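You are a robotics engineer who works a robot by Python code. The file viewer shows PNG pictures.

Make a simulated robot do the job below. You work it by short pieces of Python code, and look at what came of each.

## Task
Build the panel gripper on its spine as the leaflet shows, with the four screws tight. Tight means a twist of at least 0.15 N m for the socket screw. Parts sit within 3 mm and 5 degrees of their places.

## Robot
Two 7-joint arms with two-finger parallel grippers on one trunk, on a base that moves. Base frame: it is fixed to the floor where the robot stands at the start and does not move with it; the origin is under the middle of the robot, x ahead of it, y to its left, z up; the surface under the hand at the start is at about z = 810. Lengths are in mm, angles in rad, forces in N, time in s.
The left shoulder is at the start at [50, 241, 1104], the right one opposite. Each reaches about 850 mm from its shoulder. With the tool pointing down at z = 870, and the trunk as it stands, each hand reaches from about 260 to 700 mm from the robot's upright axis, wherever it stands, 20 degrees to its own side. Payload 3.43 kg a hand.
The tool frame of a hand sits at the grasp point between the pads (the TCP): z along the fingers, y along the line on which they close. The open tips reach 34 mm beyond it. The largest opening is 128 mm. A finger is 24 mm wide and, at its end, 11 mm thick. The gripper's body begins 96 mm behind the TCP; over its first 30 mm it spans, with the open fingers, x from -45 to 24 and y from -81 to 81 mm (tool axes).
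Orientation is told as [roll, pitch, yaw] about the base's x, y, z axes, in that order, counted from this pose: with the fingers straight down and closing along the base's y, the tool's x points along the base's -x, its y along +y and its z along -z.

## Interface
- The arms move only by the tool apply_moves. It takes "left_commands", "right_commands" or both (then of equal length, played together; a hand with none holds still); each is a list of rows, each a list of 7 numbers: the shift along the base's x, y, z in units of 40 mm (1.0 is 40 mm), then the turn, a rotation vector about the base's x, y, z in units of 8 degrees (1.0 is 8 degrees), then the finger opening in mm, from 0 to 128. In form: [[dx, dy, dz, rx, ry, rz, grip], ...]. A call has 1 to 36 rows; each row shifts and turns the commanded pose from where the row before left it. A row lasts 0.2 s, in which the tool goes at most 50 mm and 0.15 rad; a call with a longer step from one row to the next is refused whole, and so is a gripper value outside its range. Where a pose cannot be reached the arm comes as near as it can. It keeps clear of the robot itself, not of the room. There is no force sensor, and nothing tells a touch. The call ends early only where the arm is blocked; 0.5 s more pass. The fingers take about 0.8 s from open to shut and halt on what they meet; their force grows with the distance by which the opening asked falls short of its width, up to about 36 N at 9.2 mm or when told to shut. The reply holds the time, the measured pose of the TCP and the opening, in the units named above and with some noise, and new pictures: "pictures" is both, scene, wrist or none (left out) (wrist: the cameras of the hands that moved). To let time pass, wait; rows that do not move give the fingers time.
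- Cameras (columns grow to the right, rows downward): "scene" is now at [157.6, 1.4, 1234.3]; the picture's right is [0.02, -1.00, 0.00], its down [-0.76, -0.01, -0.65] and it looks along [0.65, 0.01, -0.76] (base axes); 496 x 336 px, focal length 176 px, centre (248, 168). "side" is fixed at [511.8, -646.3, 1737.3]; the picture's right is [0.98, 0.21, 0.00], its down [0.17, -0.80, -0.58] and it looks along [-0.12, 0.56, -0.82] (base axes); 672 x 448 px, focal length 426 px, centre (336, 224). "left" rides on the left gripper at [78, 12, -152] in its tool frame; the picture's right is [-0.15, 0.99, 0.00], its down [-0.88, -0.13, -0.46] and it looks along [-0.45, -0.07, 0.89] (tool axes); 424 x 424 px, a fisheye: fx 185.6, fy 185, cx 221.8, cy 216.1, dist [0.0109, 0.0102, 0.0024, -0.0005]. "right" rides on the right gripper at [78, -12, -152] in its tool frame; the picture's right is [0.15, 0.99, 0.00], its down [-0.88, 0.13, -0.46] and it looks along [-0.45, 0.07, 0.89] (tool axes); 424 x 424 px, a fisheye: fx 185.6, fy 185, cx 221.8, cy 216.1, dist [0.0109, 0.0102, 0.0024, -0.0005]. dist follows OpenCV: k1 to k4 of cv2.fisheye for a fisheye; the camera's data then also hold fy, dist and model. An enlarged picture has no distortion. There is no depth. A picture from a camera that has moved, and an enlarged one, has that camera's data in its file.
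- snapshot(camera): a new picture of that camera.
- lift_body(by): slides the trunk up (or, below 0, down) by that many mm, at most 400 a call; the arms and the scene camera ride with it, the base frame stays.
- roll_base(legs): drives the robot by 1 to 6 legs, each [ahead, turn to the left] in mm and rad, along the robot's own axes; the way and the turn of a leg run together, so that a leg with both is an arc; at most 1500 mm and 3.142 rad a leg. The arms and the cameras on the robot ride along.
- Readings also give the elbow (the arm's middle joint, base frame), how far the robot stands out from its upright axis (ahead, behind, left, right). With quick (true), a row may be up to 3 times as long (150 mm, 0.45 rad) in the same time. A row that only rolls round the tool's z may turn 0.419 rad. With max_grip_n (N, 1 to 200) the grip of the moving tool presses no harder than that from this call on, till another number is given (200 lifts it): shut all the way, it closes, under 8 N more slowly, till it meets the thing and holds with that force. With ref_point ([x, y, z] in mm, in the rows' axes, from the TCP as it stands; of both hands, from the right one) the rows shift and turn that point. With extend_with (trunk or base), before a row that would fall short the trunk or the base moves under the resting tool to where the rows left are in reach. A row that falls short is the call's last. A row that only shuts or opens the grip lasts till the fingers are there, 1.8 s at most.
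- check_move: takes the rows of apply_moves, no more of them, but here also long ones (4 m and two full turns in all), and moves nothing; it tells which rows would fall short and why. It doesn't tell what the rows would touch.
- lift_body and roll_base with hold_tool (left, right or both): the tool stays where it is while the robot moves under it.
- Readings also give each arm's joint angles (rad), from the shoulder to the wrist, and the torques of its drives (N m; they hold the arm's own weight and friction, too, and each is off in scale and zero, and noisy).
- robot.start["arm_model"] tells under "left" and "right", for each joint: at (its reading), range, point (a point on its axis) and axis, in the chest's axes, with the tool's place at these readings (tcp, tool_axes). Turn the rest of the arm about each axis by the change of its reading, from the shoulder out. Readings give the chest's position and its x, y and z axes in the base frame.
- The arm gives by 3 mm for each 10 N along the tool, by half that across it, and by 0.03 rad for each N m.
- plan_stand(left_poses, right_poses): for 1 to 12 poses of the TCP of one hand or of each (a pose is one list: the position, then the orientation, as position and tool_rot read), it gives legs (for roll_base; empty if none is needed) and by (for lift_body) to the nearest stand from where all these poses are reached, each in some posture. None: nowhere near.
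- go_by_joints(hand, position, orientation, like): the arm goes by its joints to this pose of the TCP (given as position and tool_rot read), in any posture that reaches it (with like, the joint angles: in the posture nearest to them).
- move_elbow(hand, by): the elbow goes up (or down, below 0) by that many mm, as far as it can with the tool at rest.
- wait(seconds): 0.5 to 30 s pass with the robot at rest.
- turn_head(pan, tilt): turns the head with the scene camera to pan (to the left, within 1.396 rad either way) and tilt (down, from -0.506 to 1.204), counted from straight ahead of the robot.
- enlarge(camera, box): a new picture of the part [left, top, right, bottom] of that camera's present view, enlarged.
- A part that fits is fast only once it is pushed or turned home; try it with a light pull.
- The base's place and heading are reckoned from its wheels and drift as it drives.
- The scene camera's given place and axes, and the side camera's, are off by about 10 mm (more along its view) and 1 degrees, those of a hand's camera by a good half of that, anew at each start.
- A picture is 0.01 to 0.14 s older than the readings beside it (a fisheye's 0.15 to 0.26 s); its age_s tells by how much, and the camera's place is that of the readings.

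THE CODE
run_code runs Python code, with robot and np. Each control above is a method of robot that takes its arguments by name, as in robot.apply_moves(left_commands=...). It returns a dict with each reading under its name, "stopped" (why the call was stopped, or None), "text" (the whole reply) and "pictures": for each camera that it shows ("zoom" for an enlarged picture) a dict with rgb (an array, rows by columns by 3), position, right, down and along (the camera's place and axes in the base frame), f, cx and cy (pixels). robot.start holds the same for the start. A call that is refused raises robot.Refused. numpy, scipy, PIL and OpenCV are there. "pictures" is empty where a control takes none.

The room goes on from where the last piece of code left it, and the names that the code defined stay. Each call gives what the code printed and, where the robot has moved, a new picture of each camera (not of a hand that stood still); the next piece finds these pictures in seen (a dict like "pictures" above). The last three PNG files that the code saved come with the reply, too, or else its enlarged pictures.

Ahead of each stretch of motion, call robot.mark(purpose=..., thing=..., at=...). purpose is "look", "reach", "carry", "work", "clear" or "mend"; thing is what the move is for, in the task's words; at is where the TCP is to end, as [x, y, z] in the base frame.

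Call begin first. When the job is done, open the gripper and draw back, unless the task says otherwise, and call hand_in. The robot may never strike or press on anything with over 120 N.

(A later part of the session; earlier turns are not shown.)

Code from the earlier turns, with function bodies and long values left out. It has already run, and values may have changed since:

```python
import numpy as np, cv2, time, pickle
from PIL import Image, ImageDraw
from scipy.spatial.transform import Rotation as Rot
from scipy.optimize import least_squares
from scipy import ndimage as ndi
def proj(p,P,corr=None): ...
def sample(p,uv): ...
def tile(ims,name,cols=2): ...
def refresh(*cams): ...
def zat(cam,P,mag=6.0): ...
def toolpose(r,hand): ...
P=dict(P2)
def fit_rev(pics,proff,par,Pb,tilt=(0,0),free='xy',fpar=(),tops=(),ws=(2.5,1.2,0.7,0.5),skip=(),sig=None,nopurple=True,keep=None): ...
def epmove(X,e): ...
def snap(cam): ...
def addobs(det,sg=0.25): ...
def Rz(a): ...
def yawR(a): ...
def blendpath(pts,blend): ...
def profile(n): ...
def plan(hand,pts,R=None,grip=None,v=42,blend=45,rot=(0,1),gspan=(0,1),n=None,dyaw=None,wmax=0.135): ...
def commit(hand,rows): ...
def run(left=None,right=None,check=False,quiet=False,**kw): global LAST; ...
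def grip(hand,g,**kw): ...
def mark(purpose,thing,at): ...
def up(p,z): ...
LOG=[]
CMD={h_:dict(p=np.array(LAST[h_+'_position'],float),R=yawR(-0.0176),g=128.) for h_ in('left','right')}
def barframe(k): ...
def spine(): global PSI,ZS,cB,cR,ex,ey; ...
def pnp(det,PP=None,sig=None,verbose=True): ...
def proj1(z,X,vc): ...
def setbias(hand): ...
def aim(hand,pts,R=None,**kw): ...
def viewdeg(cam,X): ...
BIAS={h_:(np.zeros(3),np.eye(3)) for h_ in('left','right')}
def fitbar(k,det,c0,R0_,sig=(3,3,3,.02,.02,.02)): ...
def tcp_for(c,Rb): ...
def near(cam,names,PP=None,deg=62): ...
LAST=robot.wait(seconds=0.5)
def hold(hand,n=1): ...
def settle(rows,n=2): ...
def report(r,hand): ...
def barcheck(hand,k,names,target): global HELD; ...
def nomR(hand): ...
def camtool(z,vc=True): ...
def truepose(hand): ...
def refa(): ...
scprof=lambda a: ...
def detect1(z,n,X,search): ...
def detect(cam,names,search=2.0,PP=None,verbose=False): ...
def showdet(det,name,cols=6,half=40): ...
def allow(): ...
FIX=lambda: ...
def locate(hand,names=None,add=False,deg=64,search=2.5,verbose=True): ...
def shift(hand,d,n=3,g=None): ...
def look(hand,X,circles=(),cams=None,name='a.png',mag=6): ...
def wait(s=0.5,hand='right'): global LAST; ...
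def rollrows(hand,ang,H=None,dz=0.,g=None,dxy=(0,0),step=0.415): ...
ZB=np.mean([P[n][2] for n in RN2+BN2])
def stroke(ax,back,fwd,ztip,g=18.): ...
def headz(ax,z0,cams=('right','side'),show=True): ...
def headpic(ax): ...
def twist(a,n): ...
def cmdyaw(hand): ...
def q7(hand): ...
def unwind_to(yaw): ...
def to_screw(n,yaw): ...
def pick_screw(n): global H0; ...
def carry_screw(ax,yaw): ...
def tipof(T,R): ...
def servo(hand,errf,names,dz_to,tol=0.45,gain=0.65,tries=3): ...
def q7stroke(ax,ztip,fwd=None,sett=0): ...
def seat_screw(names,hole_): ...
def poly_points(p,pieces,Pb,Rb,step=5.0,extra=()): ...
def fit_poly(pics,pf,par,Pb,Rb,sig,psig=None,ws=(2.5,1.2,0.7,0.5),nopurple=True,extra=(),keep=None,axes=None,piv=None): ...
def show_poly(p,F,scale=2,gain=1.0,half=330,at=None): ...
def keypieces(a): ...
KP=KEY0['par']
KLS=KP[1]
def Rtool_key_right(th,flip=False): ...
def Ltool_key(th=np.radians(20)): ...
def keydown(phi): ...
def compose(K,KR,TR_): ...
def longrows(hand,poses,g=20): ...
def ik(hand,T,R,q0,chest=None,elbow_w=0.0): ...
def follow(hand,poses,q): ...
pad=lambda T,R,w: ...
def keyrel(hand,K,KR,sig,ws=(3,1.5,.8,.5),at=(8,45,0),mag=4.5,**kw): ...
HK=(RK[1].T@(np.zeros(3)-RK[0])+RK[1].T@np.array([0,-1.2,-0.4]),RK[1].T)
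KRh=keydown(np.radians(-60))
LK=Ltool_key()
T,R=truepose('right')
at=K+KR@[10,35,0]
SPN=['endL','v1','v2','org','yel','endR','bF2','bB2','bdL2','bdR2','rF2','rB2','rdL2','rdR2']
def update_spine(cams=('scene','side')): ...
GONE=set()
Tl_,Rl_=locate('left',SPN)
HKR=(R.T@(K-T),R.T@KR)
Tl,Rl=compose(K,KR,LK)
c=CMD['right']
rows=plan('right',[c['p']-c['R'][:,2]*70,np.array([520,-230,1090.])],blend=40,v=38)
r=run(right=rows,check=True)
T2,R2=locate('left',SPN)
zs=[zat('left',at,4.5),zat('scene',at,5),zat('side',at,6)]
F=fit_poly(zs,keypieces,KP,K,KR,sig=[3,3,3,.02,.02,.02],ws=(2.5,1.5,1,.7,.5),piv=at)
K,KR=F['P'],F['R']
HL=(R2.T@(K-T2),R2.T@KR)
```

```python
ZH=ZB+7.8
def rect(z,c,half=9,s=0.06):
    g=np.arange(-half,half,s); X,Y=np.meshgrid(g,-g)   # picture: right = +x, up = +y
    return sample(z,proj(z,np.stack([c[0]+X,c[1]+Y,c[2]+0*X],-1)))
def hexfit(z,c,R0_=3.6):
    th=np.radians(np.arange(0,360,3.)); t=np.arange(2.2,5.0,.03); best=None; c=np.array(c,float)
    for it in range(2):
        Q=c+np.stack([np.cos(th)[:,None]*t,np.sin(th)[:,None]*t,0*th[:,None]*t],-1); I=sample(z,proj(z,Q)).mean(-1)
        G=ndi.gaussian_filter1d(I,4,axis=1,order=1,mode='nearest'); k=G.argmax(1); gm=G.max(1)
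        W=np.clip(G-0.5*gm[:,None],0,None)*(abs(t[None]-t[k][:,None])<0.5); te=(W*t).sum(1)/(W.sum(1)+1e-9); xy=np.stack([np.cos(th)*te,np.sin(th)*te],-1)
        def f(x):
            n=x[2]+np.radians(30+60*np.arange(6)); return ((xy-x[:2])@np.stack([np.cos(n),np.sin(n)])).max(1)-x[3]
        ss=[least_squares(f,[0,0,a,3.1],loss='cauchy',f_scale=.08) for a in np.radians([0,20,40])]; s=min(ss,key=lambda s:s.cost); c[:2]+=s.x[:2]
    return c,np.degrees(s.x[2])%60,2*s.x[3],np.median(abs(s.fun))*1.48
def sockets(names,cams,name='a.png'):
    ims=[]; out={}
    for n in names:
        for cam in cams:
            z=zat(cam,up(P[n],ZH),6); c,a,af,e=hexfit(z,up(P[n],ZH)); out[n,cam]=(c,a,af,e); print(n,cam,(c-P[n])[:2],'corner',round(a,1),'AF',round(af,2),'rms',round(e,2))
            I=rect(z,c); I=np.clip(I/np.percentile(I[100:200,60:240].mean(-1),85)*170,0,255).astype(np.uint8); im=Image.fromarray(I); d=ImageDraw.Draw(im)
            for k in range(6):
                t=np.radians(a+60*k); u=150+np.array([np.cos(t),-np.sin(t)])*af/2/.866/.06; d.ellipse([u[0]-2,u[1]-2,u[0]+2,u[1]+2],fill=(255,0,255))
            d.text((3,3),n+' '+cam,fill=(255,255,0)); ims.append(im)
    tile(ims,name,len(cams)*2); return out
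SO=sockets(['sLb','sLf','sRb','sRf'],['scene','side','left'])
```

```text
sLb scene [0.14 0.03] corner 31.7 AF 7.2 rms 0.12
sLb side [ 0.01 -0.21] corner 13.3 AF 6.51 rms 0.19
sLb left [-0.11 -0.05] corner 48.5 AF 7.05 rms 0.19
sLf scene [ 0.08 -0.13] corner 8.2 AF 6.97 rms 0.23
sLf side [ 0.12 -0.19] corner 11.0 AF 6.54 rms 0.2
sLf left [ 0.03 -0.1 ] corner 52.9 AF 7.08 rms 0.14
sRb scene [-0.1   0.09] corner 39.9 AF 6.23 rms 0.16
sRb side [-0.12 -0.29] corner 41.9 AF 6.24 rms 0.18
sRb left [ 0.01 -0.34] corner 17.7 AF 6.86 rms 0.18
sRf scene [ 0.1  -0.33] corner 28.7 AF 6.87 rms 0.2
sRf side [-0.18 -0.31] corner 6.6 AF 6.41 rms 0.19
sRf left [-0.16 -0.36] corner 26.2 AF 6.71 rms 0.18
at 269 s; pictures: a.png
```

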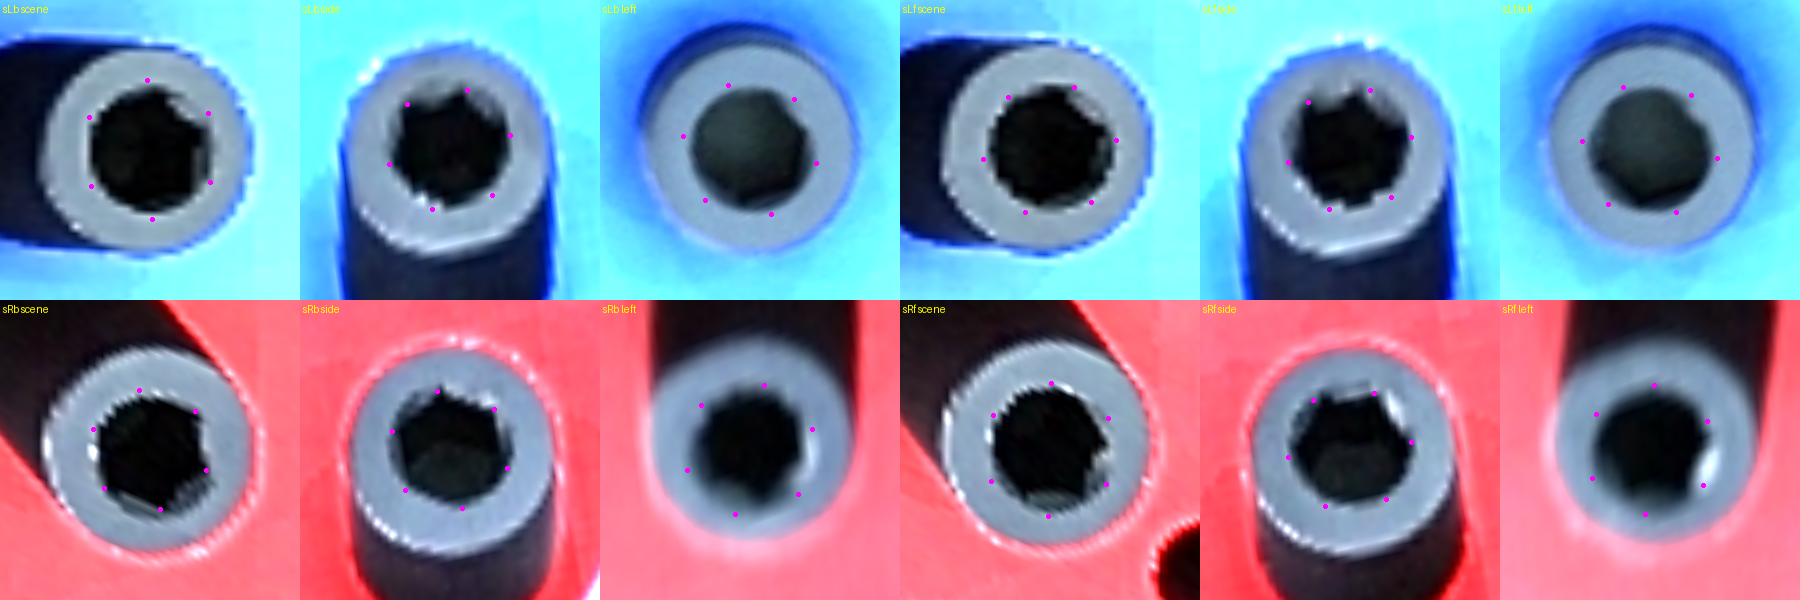

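```python
def hexphase(z,c):
    th=np.radians(np.arange(0,360,1.)); out=[]; prof_=0
    for r_,dz in[(3.15,-.35),(3.25,-.3),(3.35,-.2)]:
        prof_=prof_+sample(z,proj(z,(c+np.stack([r_*np.cos(th),r_*np.sin(th),dz+0*th],-1))[None])).mean(-1)[0]
    L=np.log(prof_/3+6); base=ndi.uniform_filter1d(L,60,mode='wrap'); v=L-base
    h6=(v*np.exp(6j*th)).mean(); ang=(np.degrees(np.angle(-h6))/6)%60
    return ang,abs(h6),v
def sockets(names,cams,name='a.png'):
    ims=[]; out={}
    for n in names:
        for cam in cams:
            X=up(P[n],ZH); z=zat(cam,X,6); zz=dict(z); zz['rgb']=np.clip(z['rgb']*1.8,0,255).astype(np.uint8)
            F=fit_rev([zz],scprof,[],X,free='xy',tops=(1,),ws=(1.2,.6,.45),nopurple=False); c=F['P']
            a,amp,v=hexphase(z,c); out[n,cam]=(c,a,amp); print(n,cam,(c-P[n])[:2],'corner',round(a,1),'amp',round(amp,3))
            I=rect(z,c,half=6,s=.04); I=np.clip(255*(I/np.percentile(I.mean(-1),80)*.6)**.6,0,255).astype(np.uint8); im=Image.fromarray(I); d=ImageDraw.Draw(im)
            for k in range(6):
                t=np.radians(a+60*k); u=150+np.array([np.cos(t),-np.sin(t)])*3.9/.04; d.ellipse([u[0]-2,u[1]-2,u[0]+2,u[1]+2],fill=(255,0,255))
            d.text((3,3),n+' '+cam,fill=(255,255,0)); ims.append(im)
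    tile(ims,name,len(cams)*2); return out
SO=sockets(['sLb','sLf','sRb','sRf'],['scene','side','left'])
```

```text
sLb scene [0.02 0.03] corner 17.0 amp 0.204
sLb side [-0.17 -0.08] corner 16.1 amp 0.117
sLb left [0.   0.11] corner 15.3 amp 0.077
sLf scene [-0.01  0.01] corner 18.0 amp 0.158
sLf side [-0.14 -0.11] corner 17.4 amp 0.102
sLf left [0.15 0.07] corner 15.9 amp 0.086
sRb scene [ 0.12 -0.12] corner 39.6 amp 0.242
sRb side [-0.1  -0.11] corner 39.5 amp 0.122
sRb left [ 0.07 -0.12] corner 41.5 amp 0.034
sRf scene [ 0.11 -0.13] corner 1.5 amp 0.143
sRf side [-0.07 -0.14] corner 4.6 amp 0.184
sRf left [ 0.07 -0.25] corner 0.0 amp 0.086
at 269 s; pictures: a.png
```

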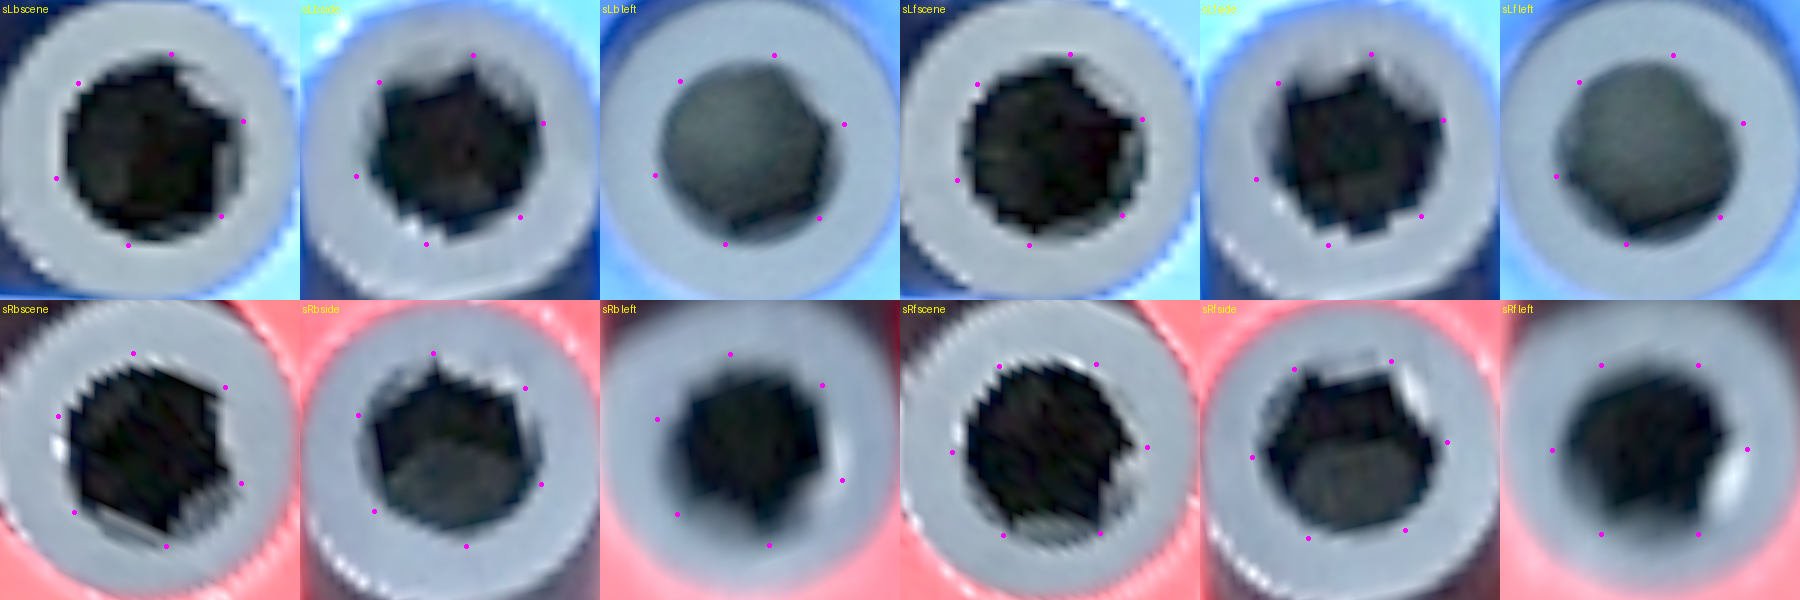

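```python
CORN={'sLb':16.3,'sLf':17.3,'sRb':39.8,'sRf':3.0}
def keytool(n,phi,h_):
    KR=keydown(np.radians(phi)); R=KR@HL[1].T; return up(P[n],ZH+h_+KLS)-R@HL[0],R
def keystate(T,R,n):
    KR=R@HL[1]; tip=T+R@HL[0]+KR[:,0]*KLS; return tip-up(P[n],ZH),np.degrees(np.arctan2(KR[1,1],KR[0,1])),np.degrees(KR[:2,0])
for n,p0,p1 in[('sLb',16.3,-130),('sLf',17.3,-130),('sRb',-20.2,-110),('sRf',3,-110)]:
    ps=[keytool(n,p0,30)]+[keytool(n,p,-4) for p in np.linspace(p0,p1,5)]
    print(n,robot.check_move(left_commands=longrows('left',ps,0))['text'])
n='sLb'; Tt,Rt=keytool(n,CORN[n],6)
mark('carry','hex key',keytool(n,CORN[n],-4)[0])
BIAS['left']=(np.array([1.0,1.0,0]),np.eye(3))
rows=aim('left',[Tt+[0,0,50],Tt],R=Rt,blend=25,v=30,rot=(0,.85)); print(len(rows))
r=run(left=settle(rows,3),check=True); print(r['left_joint angles'],r['left_joint torques'])
NKB=['endL','v1','v2','org','yel','bF2','bB2','bdL2','bdR2']
T,R=locate('left',NKB); print(keystate(T,R,n))
def keylook(n,cams=('left','scene','side'),name='a.png'):
    refresh(*[c for c in cams if c!='left']); T,R=truepose('left'); F=dict(P=T+R@HL[0],R=R@HL[1],pieces=keypieces(KP)); X=up(P[n],ZH+3)
    tile([show_poly(zat(c,X,6),F,4,1.7,half=300,at=X) for c in cams],name,3)
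keylook(n); SO=sockets([n],['left'],'b.png')
```

```text
sLb every row is in reach
sLf every row is in reach
sRb left hand would fall short: row 1, 2, 3, 4, 5, 6 (row 1: the arm would meet the robot's body; short by 74.0 mm and 0.244 rad; no clear posture reaches the last pose from here; it does with the tool turned by [-0.227, -0.105, 0.07] rad about the base axes; with extend_with the robot looks for a place from which the rows are in reach)
sRf left hand would fall short: row 1, 2, 3, 4, 5, 6 (row 1: the arm would meet the robot's body; short by 89.0 mm and 0.454 rad; no clear posture reaches the last pose from here; it does with the tool turned by [-0.227, -0.105, 0.07] rad about the base axes; with extend_with the robot looks for a place from which the rows are in reach)
15
t=272.8 left at [528.  173.3 959.3] rot [-0.008, -0.351, 0.287] err [ 0.5  -0.06 -0.78] mrad [ 1. -3. -1.] w=5.1 chestz=1103.8 
[2.033, 0.119, -1.796, 1.735, 1.663, -1.442, 1.88] [12.9, 2.78, 5.12, -2.88, -0.4, -0.19, 0.16]
pnp ('left', 272.8) 8 [-0.37  0.05  0.03 -0.59  0.04  0.42] sd [0.19 0.08 0.11] rms px 0.13
true [528.43 174.16 959.78] [ -0.31 -19.95  16.48] bias [ 0.93  0.79 -0.31] [ 2.1 -0.  -0. ]
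(array([-0.07, -0.09,  5.69]), np.float64(16.297847625772143), array([0.  , 0.12]))
sLb left [0.06 0.05] corner 12.0 amp 0.09
at 273 s; pictures: scene, left, side, a.png, b.png
```

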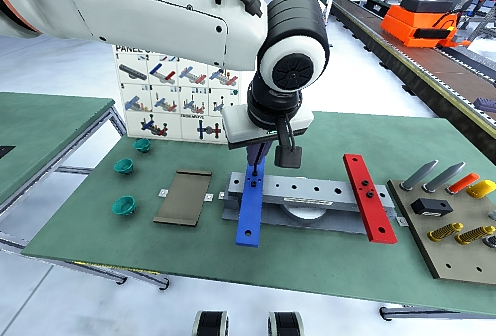

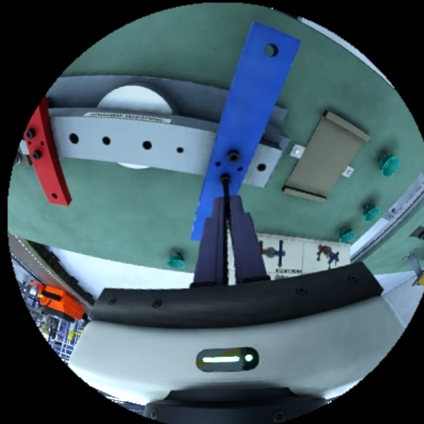

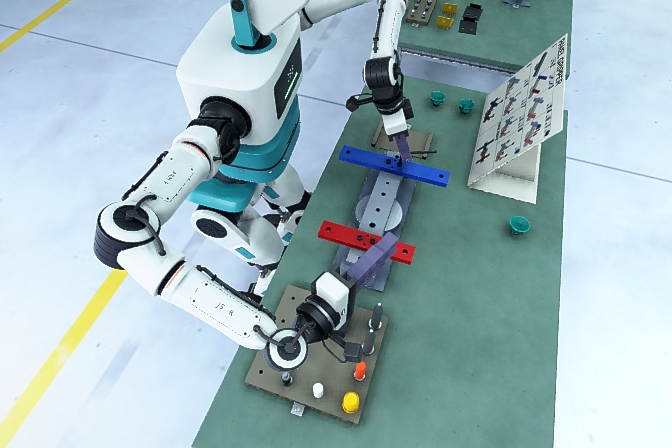

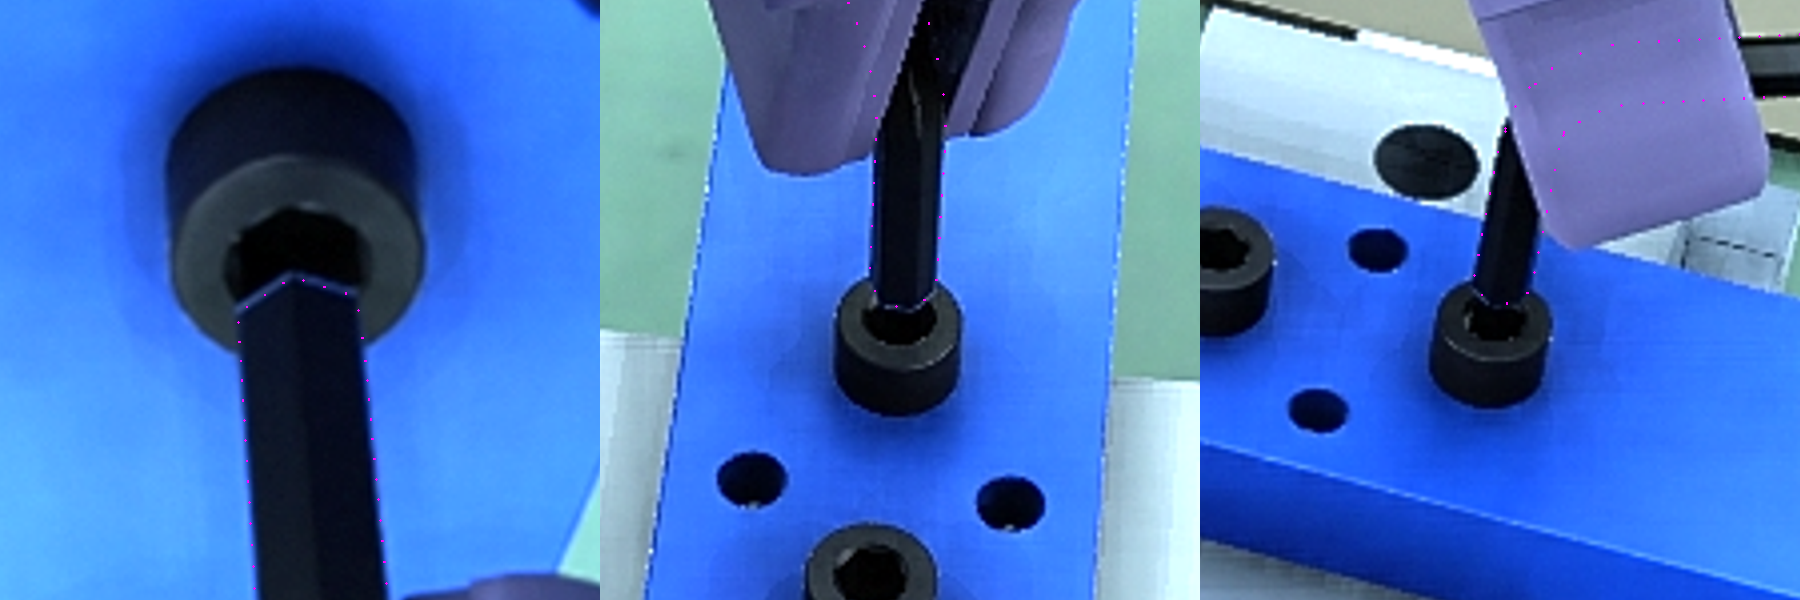

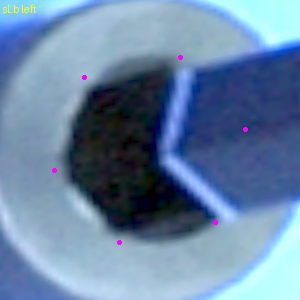

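```python
r=run(left=settle(shift('left',[0,0,-4.7],n=2),2))
T,R=locate('left',NKB); print(keystate(T,R,n)); keylook(n)
```

```text
t=273.7 left at [529.1 173.8 954. ] rot [-0.008, -0.351, 0.287] err [ 1.6   0.44 -1.38] mrad [ 1. -3. -1.] w=5.1 chestz=1103.8 
pnp ('left', 273.7) 8 [-0.28  1.28  0.18 -0.76  0.66  0.36] sd [0.18 0.07 0.11] rms px 0.18
true [528.51 174.19 954.33] [ -0.34 -19.96  16.5 ] bias [ 1.01  0.83 -1.05] [ 1.7 -0.3  0.2]
(array([ 0.02, -0.07,  0.24]), np.float64(16.309866076463507), array([0.01, 0.1 ]))
at 274 s; pictures: scene, left, side, a.png
```

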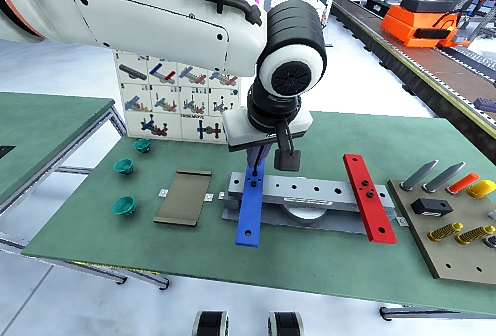

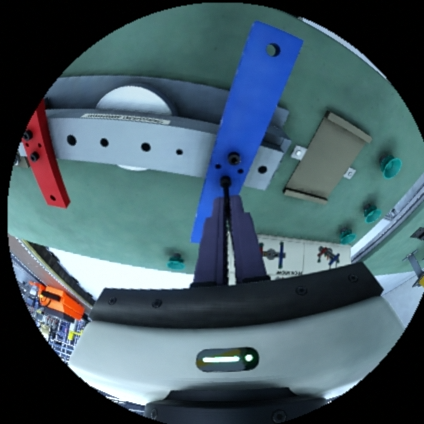

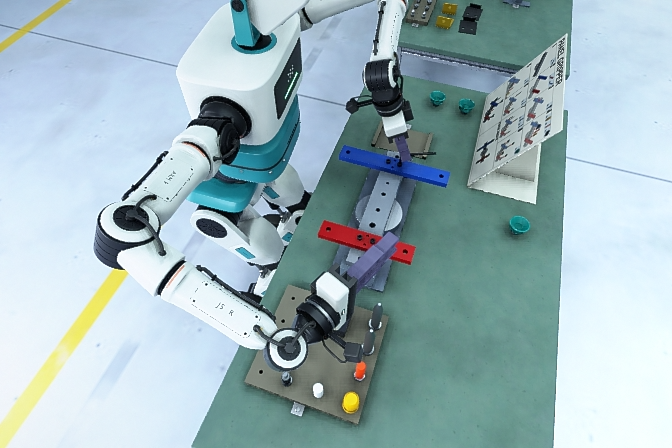

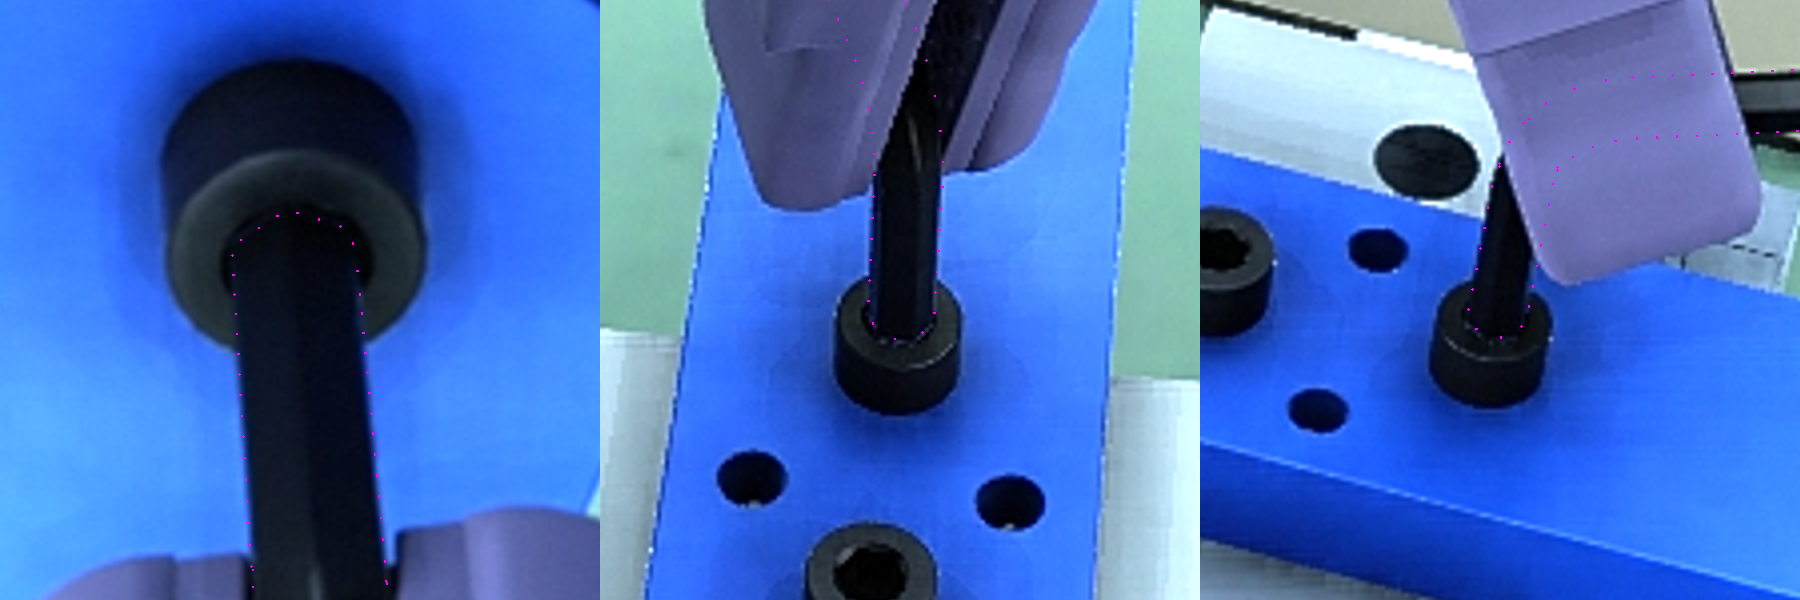

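```python
r=run(left=settle(shift('left',[0,0,-5.2],n=3),2)); print(r['left_joint torques'])
T,R=locate('left',NKB); print(keystate(T,R,n)); keylook(n)
```

```text
t=274.8 left at [527.4 173.4 949.8] rot [-0.007, -0.353, 0.288] err [-0.1   0.04 -0.38] mrad [ 2. -5. -0.] w=5.1 chestz=1103.8 
[12.41, 2.45, 5.87, -2.55, 0.3, -0.07, 0.2]
pnp ('left', 274.8) 8 [ 0.14 -0.1   0.77 -0.14  0.02 -0.74] sd [0.17 0.07 0.11] rms px 0.19
true [528.28 174.22 950.28] [ -0.41 -20.16  16.5 ] bias [0.78 0.86 0.09] [ 1.7 -4.  -0.2]
(array([-0.01, -0.05, -3.81]), np.float64(16.286268463735745), array([0.23, 0.1 ]))
at 275 s; pictures: scene, left, side, a.png
```

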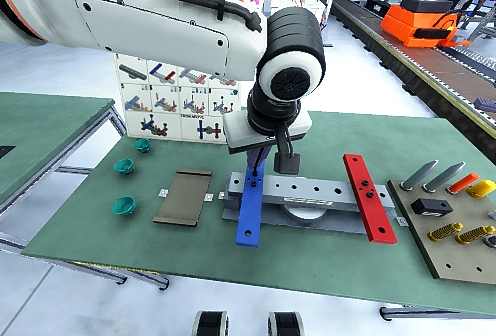

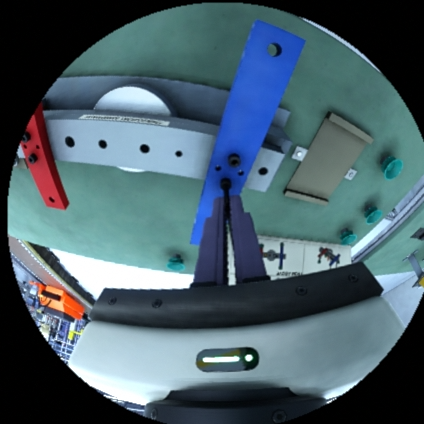

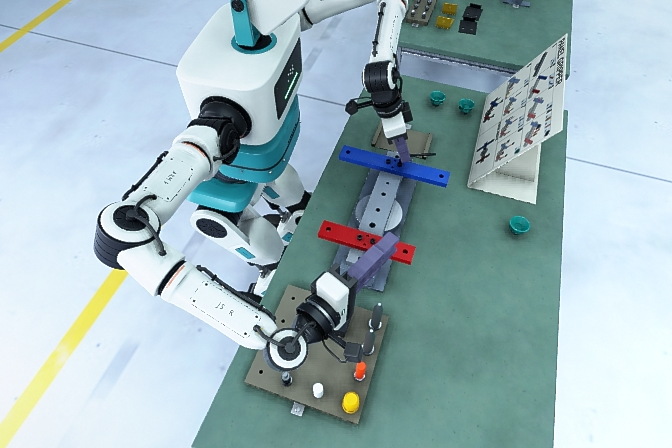

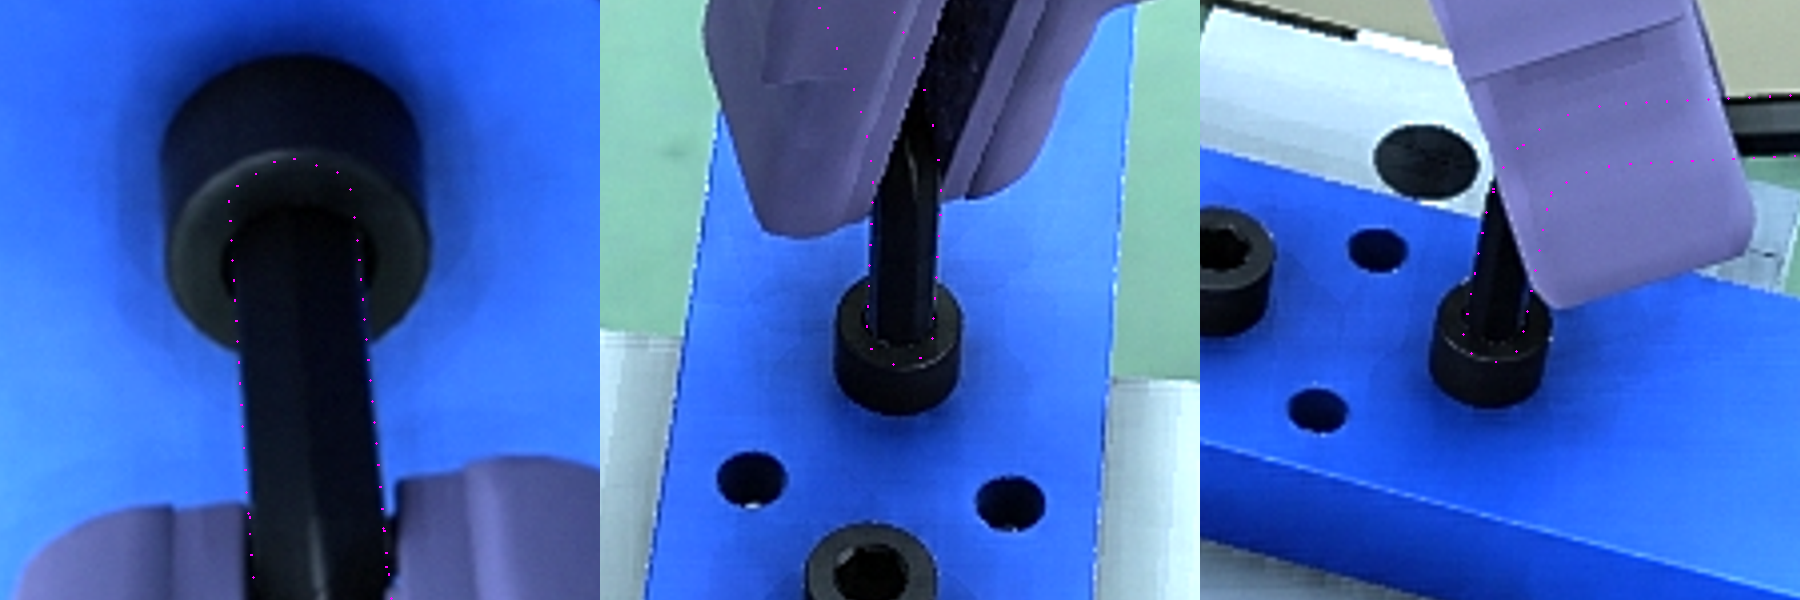

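```python
def swing(ang,n=1,dz=0.):
    """clockwise about the upright through the key's short leg"""
    c=CMD['left']; R=c['R'].copy(); H=HL[0]+HL[1]@[KLS-2,0,0]; rows=[]
    for k in range(n):
        D=Rz(-ang/n); d=R@H-D@R@H+[0,0,dz/n]; R=D@R; rows.append([*map(float,d/40),0,0,float(-np.degrees(ang/n)/8),0.])
    return rows
base7=np.mean([l[6][6] for l in LOG if l[0]=='left' and l[1]>265]); print(base7)
def tighten(goal=0.42,maxang=2.0,first=0.1):
    tot=0; tau=0; st=first
    while tot<maxang:
        r=run(left=swing(st,int(np.ceil(st/0.12))),quiet=True); tot+=st; tau=(base7-r['left_joint torques'][6])/0.94
        T,R=toolpose(r,'left'); lag=Rot.from_matrix(R@CMD['left']['R'].T).as_rotvec()[2]
        print(f"{np.degrees(tot):5.1f} deg  twist {tau:5.2f} N m  lag {lag*1000:4.0f} mrad  w {r['left_width']}  err {T-CMD['left']['p']} tq {r['left_joint torques'][4:]}")
        if tau>goal: break
        st=0.1 if tau<0.17 else 0.05
    return tot,tau
mark('work','socket screw (tighten with the hex key)',CMD['left']['p'])
tot,tau=tighten(maxang=1.5)
wait(0.5,'left'); print((base7-LAST['left_joint torques'][6])/.94)
T,R=locate('left',NKB); print(keystate(T,R,n)); keylook(n)
```

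```text
0.16
  5.7 deg  twist  0.13 N m  lag    7 mrad  w 5.1  err [ 0.15  0.15 -0.38] tq [-0.18, -0.01, 0.04]
 11.5 deg  twist  0.22 N m  lag    5 mrad  w 5.1  err [ 0.12  0.16 -0.38] tq [-0.26, -0.06, -0.05]
 14.3 deg  twist  0.32 N m  lag    7 mrad  w 5.1  err [ 0.31  0.12 -0.38] tq [-0.4, -0.04, -0.14]
 17.2 deg  twist  0.28 N m  lag   13 mrad  w 5.1  err [ 0.21  0.28 -0.38] tq [-0.44, -0.4, -0.1]
 20.1 deg  twist  0.37 N m  lag   11 mrad  w 5.1  err [ 0.2   0.24 -0.38] tq [-0.57, -0.24, -0.19]
 22.9 deg  twist  0.43 N m  lag   10 mrad  w 5.4  err [ 0.3   0.1  -0.38] tq [-0.48, -0.29, -0.24]
t=278.6 left at [527.9 173.1 949.8] rot [-0.008, -0.349, -0.102] err [ 0.3   0.2  -0.38] mrad [-0. -1. 10.] w=5.4 chestz=1102.4 
0.3723404255319149
pnp ('left', 278.6) 8 [ 0.14  1.16  0.83  0.59 -0.19  0.2 ] sd [0.19 0.06 0.13] rms px 0.17
true [528.61 173.93 950.47] [ -0.45 -19.95  -5.77] bias [1.01 1.03 0.29] [-0.2 -0.5 11. ]
(array([ 0.04,  0.01, -3.61]), np.float64(-5.988328795728328), array([ 0.03, -0.01]))
at 279 s; pictures: scene, left, side, a.png
```

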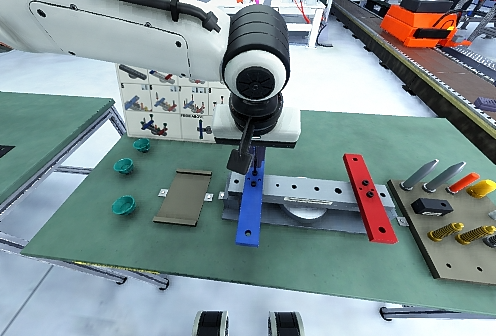

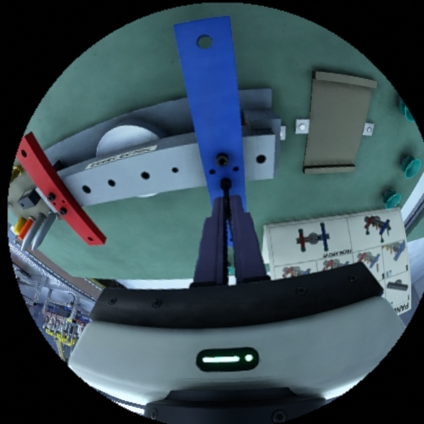

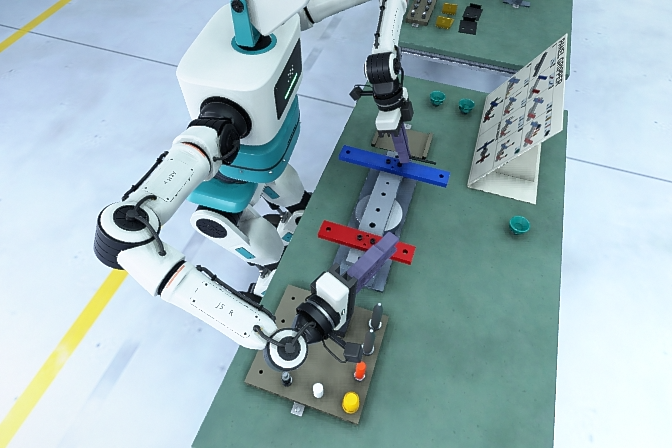

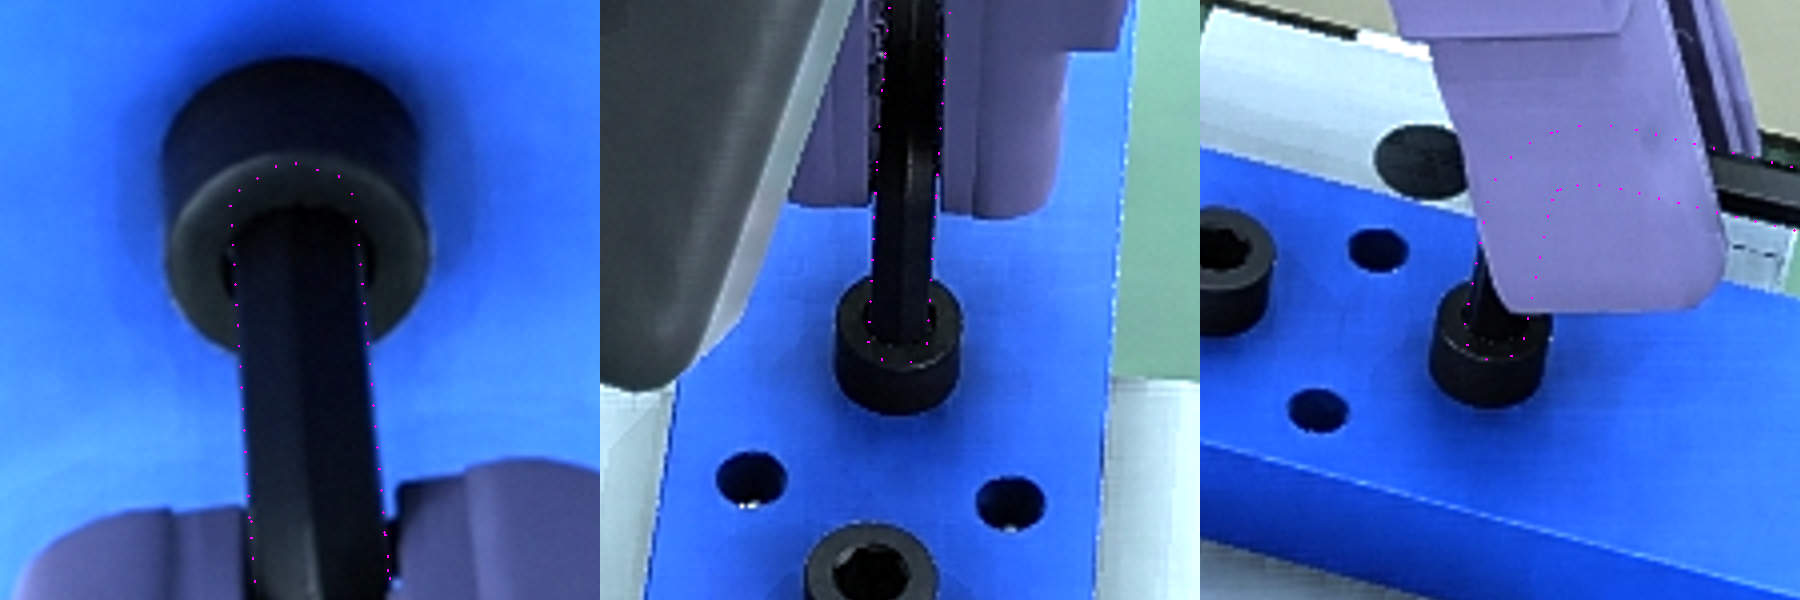

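```python
RES={'sLb':(23,0.40)}
def key_to(n,phi,via_h=22,h_=5.5):
    ease=swing(-0.03); c=CMD['left']; sv=dict(c); commit('left',ease)
    Tt,Rt=keytool(n,phi,h_); mark('carry','hex key',keytool(n,phi,-4)[0]); b=BIAS['left'][0]; zt=Tt[2]-h_+via_h
    lift=shift('left',[0,0,8],n=2); lift[0][2]=3/40; lift[1][2]=5/40; commit('left',lift)
    rows=aim('left',[up(c['p']+b,zt),up(Tt,zt),Tt],R=Rt,blend=8 if via_h<30 else 25,v=22 if via_h<30 else 34,rot=(0.05,.8))
    c.update(sv); return ease+lift+rows
n='sLf'; BIAS['left']=(np.array([.9,.85,-.3]),Rot.from_rotvec([.001,-.002,0]).as_matrix())
rows=key_to(n,CORN[n]); print(len(rows))
r=run(left=settle(rows,3),check=True); print(r['left_joint torques'])
T,R=locate('left',NKB); print(keystate(T,R,n)); keylook(n); SO=sockets(['sLb'],['scene','side','left'],'b.png')
```

```text
10
t=281.2 left at [494.8 179.3 959. ] rot [-0.008, -0.346, 0.303] err [-1.05  1.88 -0.88] mrad [ 0. -1. -3.] w=5.5 chestz=1105.3 
[12.74, 3.31, 5.46, -3.44, -0.42, -0.29, 0.14]
pnp ('left', 281.2) 8 [ 0.67  0.12 -0.03  0.23 -0.63 -4.25] sd [0.14 0.08 0.1 ] rms px 0.15
true [495.79 178.75 959.04] [ -0.51 -19.9   17.21] bias [-0.06  1.34 -0.84] [-0.2 -2.  -5.9]
(array([-0.96,  0.43,  4.96]), np.float64(16.96349974683317), array([ 0.  , -0.07]))
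sLb scene [-0.95 -0.46] corner 11.3 amp 0.013
sLb side [-0.78  0.14] corner 59.3 amp 0.165
sLb left [0.25 0.17] corner 3.5 amp 0.005
at 281 s; pictures: scene, left, side, a.png, b.png
```

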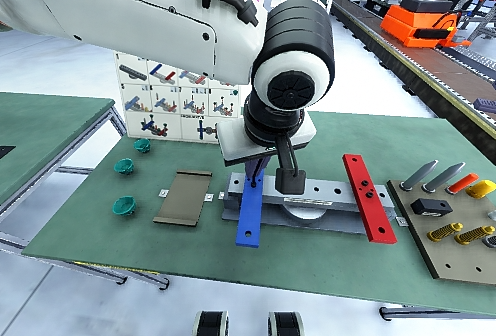

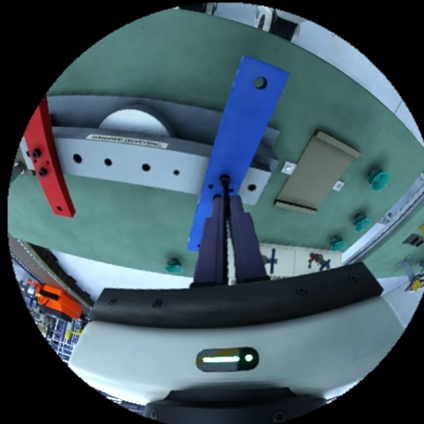

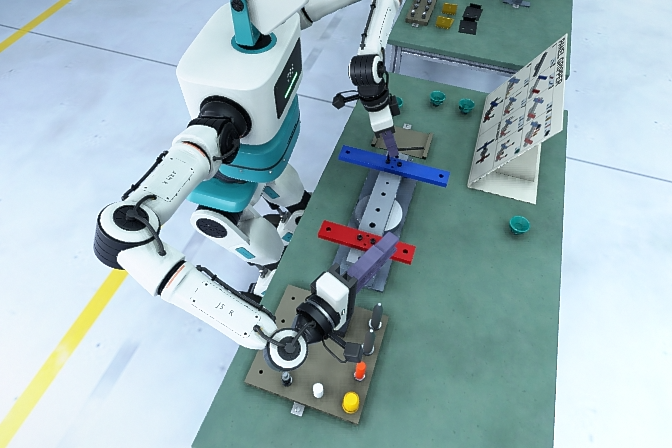

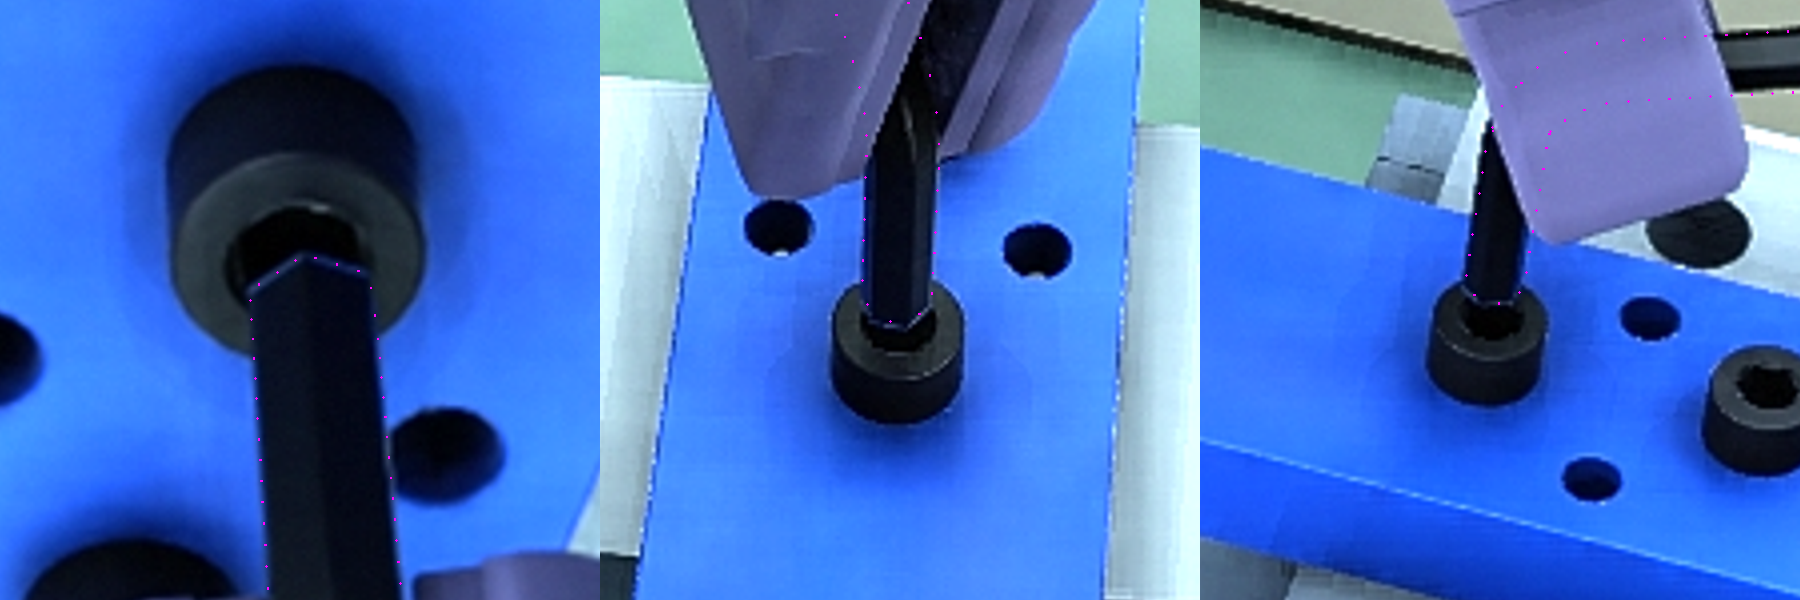

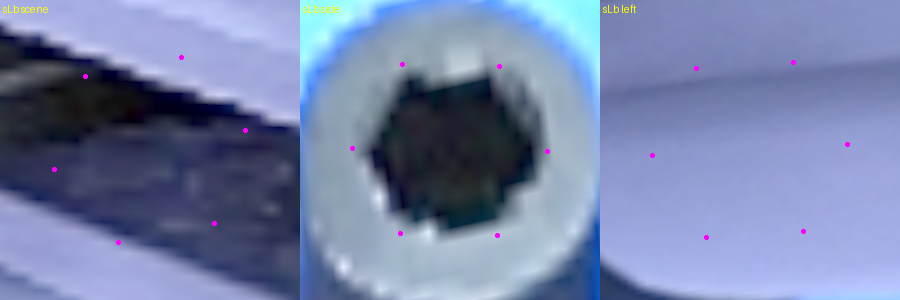

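```python
def key_in(n,names):
    e=servo('left',lambda T,R:keystate(T,R,n)[0],names,1.0,tol=0.4,gain=0.8,tries=3)
    print(keystate(*truepose('left'),n))
    assert np.hypot(*e[:2])<0.65
    r=run(left=settle(shift('left',[-e[0]*.5,-e[1]*.5,-e[2]-4.8],n=3),2)); print(r['left_joint torques'])
    T,R=locate('left',names); st=keystate(T,R,n); print(st); keylook(n); return st
st=key_in(n,NKB)
```

```text
moved [ 0.77 -0.34 -3.96] -> err [ 0.2  -0.71  1.17]
moved [-0.16  0.57 -0.67] -> err [0.26 0.18 0.34]
(array([0.26, 0.18, 0.34]), np.float64(16.937411317559967), array([-0.02, -0.1 ]))
t=283.9 left at [496.3 177.9 950.3] rot [-0.005, -0.34, 0.3] err [-0.04  0.35  0.18] mrad [ 1.  6. -5.] w=5.5 chestz=1105.4 
[12.77, 3.09, 4.33, -3.8, -1.25, -0.29, 0.2]
pnp ('left', 283.9) 7 [-0.09  0.88  0.77 -0.38 -1.25 -4.2 ] sd [0.13 0.08 0.1 ] rms px 0.09
true [496.99 178.21 950.08] [ -0.31 -19.5   17.1 ] bias [ 0.66  0.65 -0.04] [ 0.9  5.6 -6.6]
(array([-0.18, -0.06, -4.  ]), np.float64(16.922192098107974), array([-0.43, -0.01]))
at 284 s; pictures: scene, left, side, a.png
```

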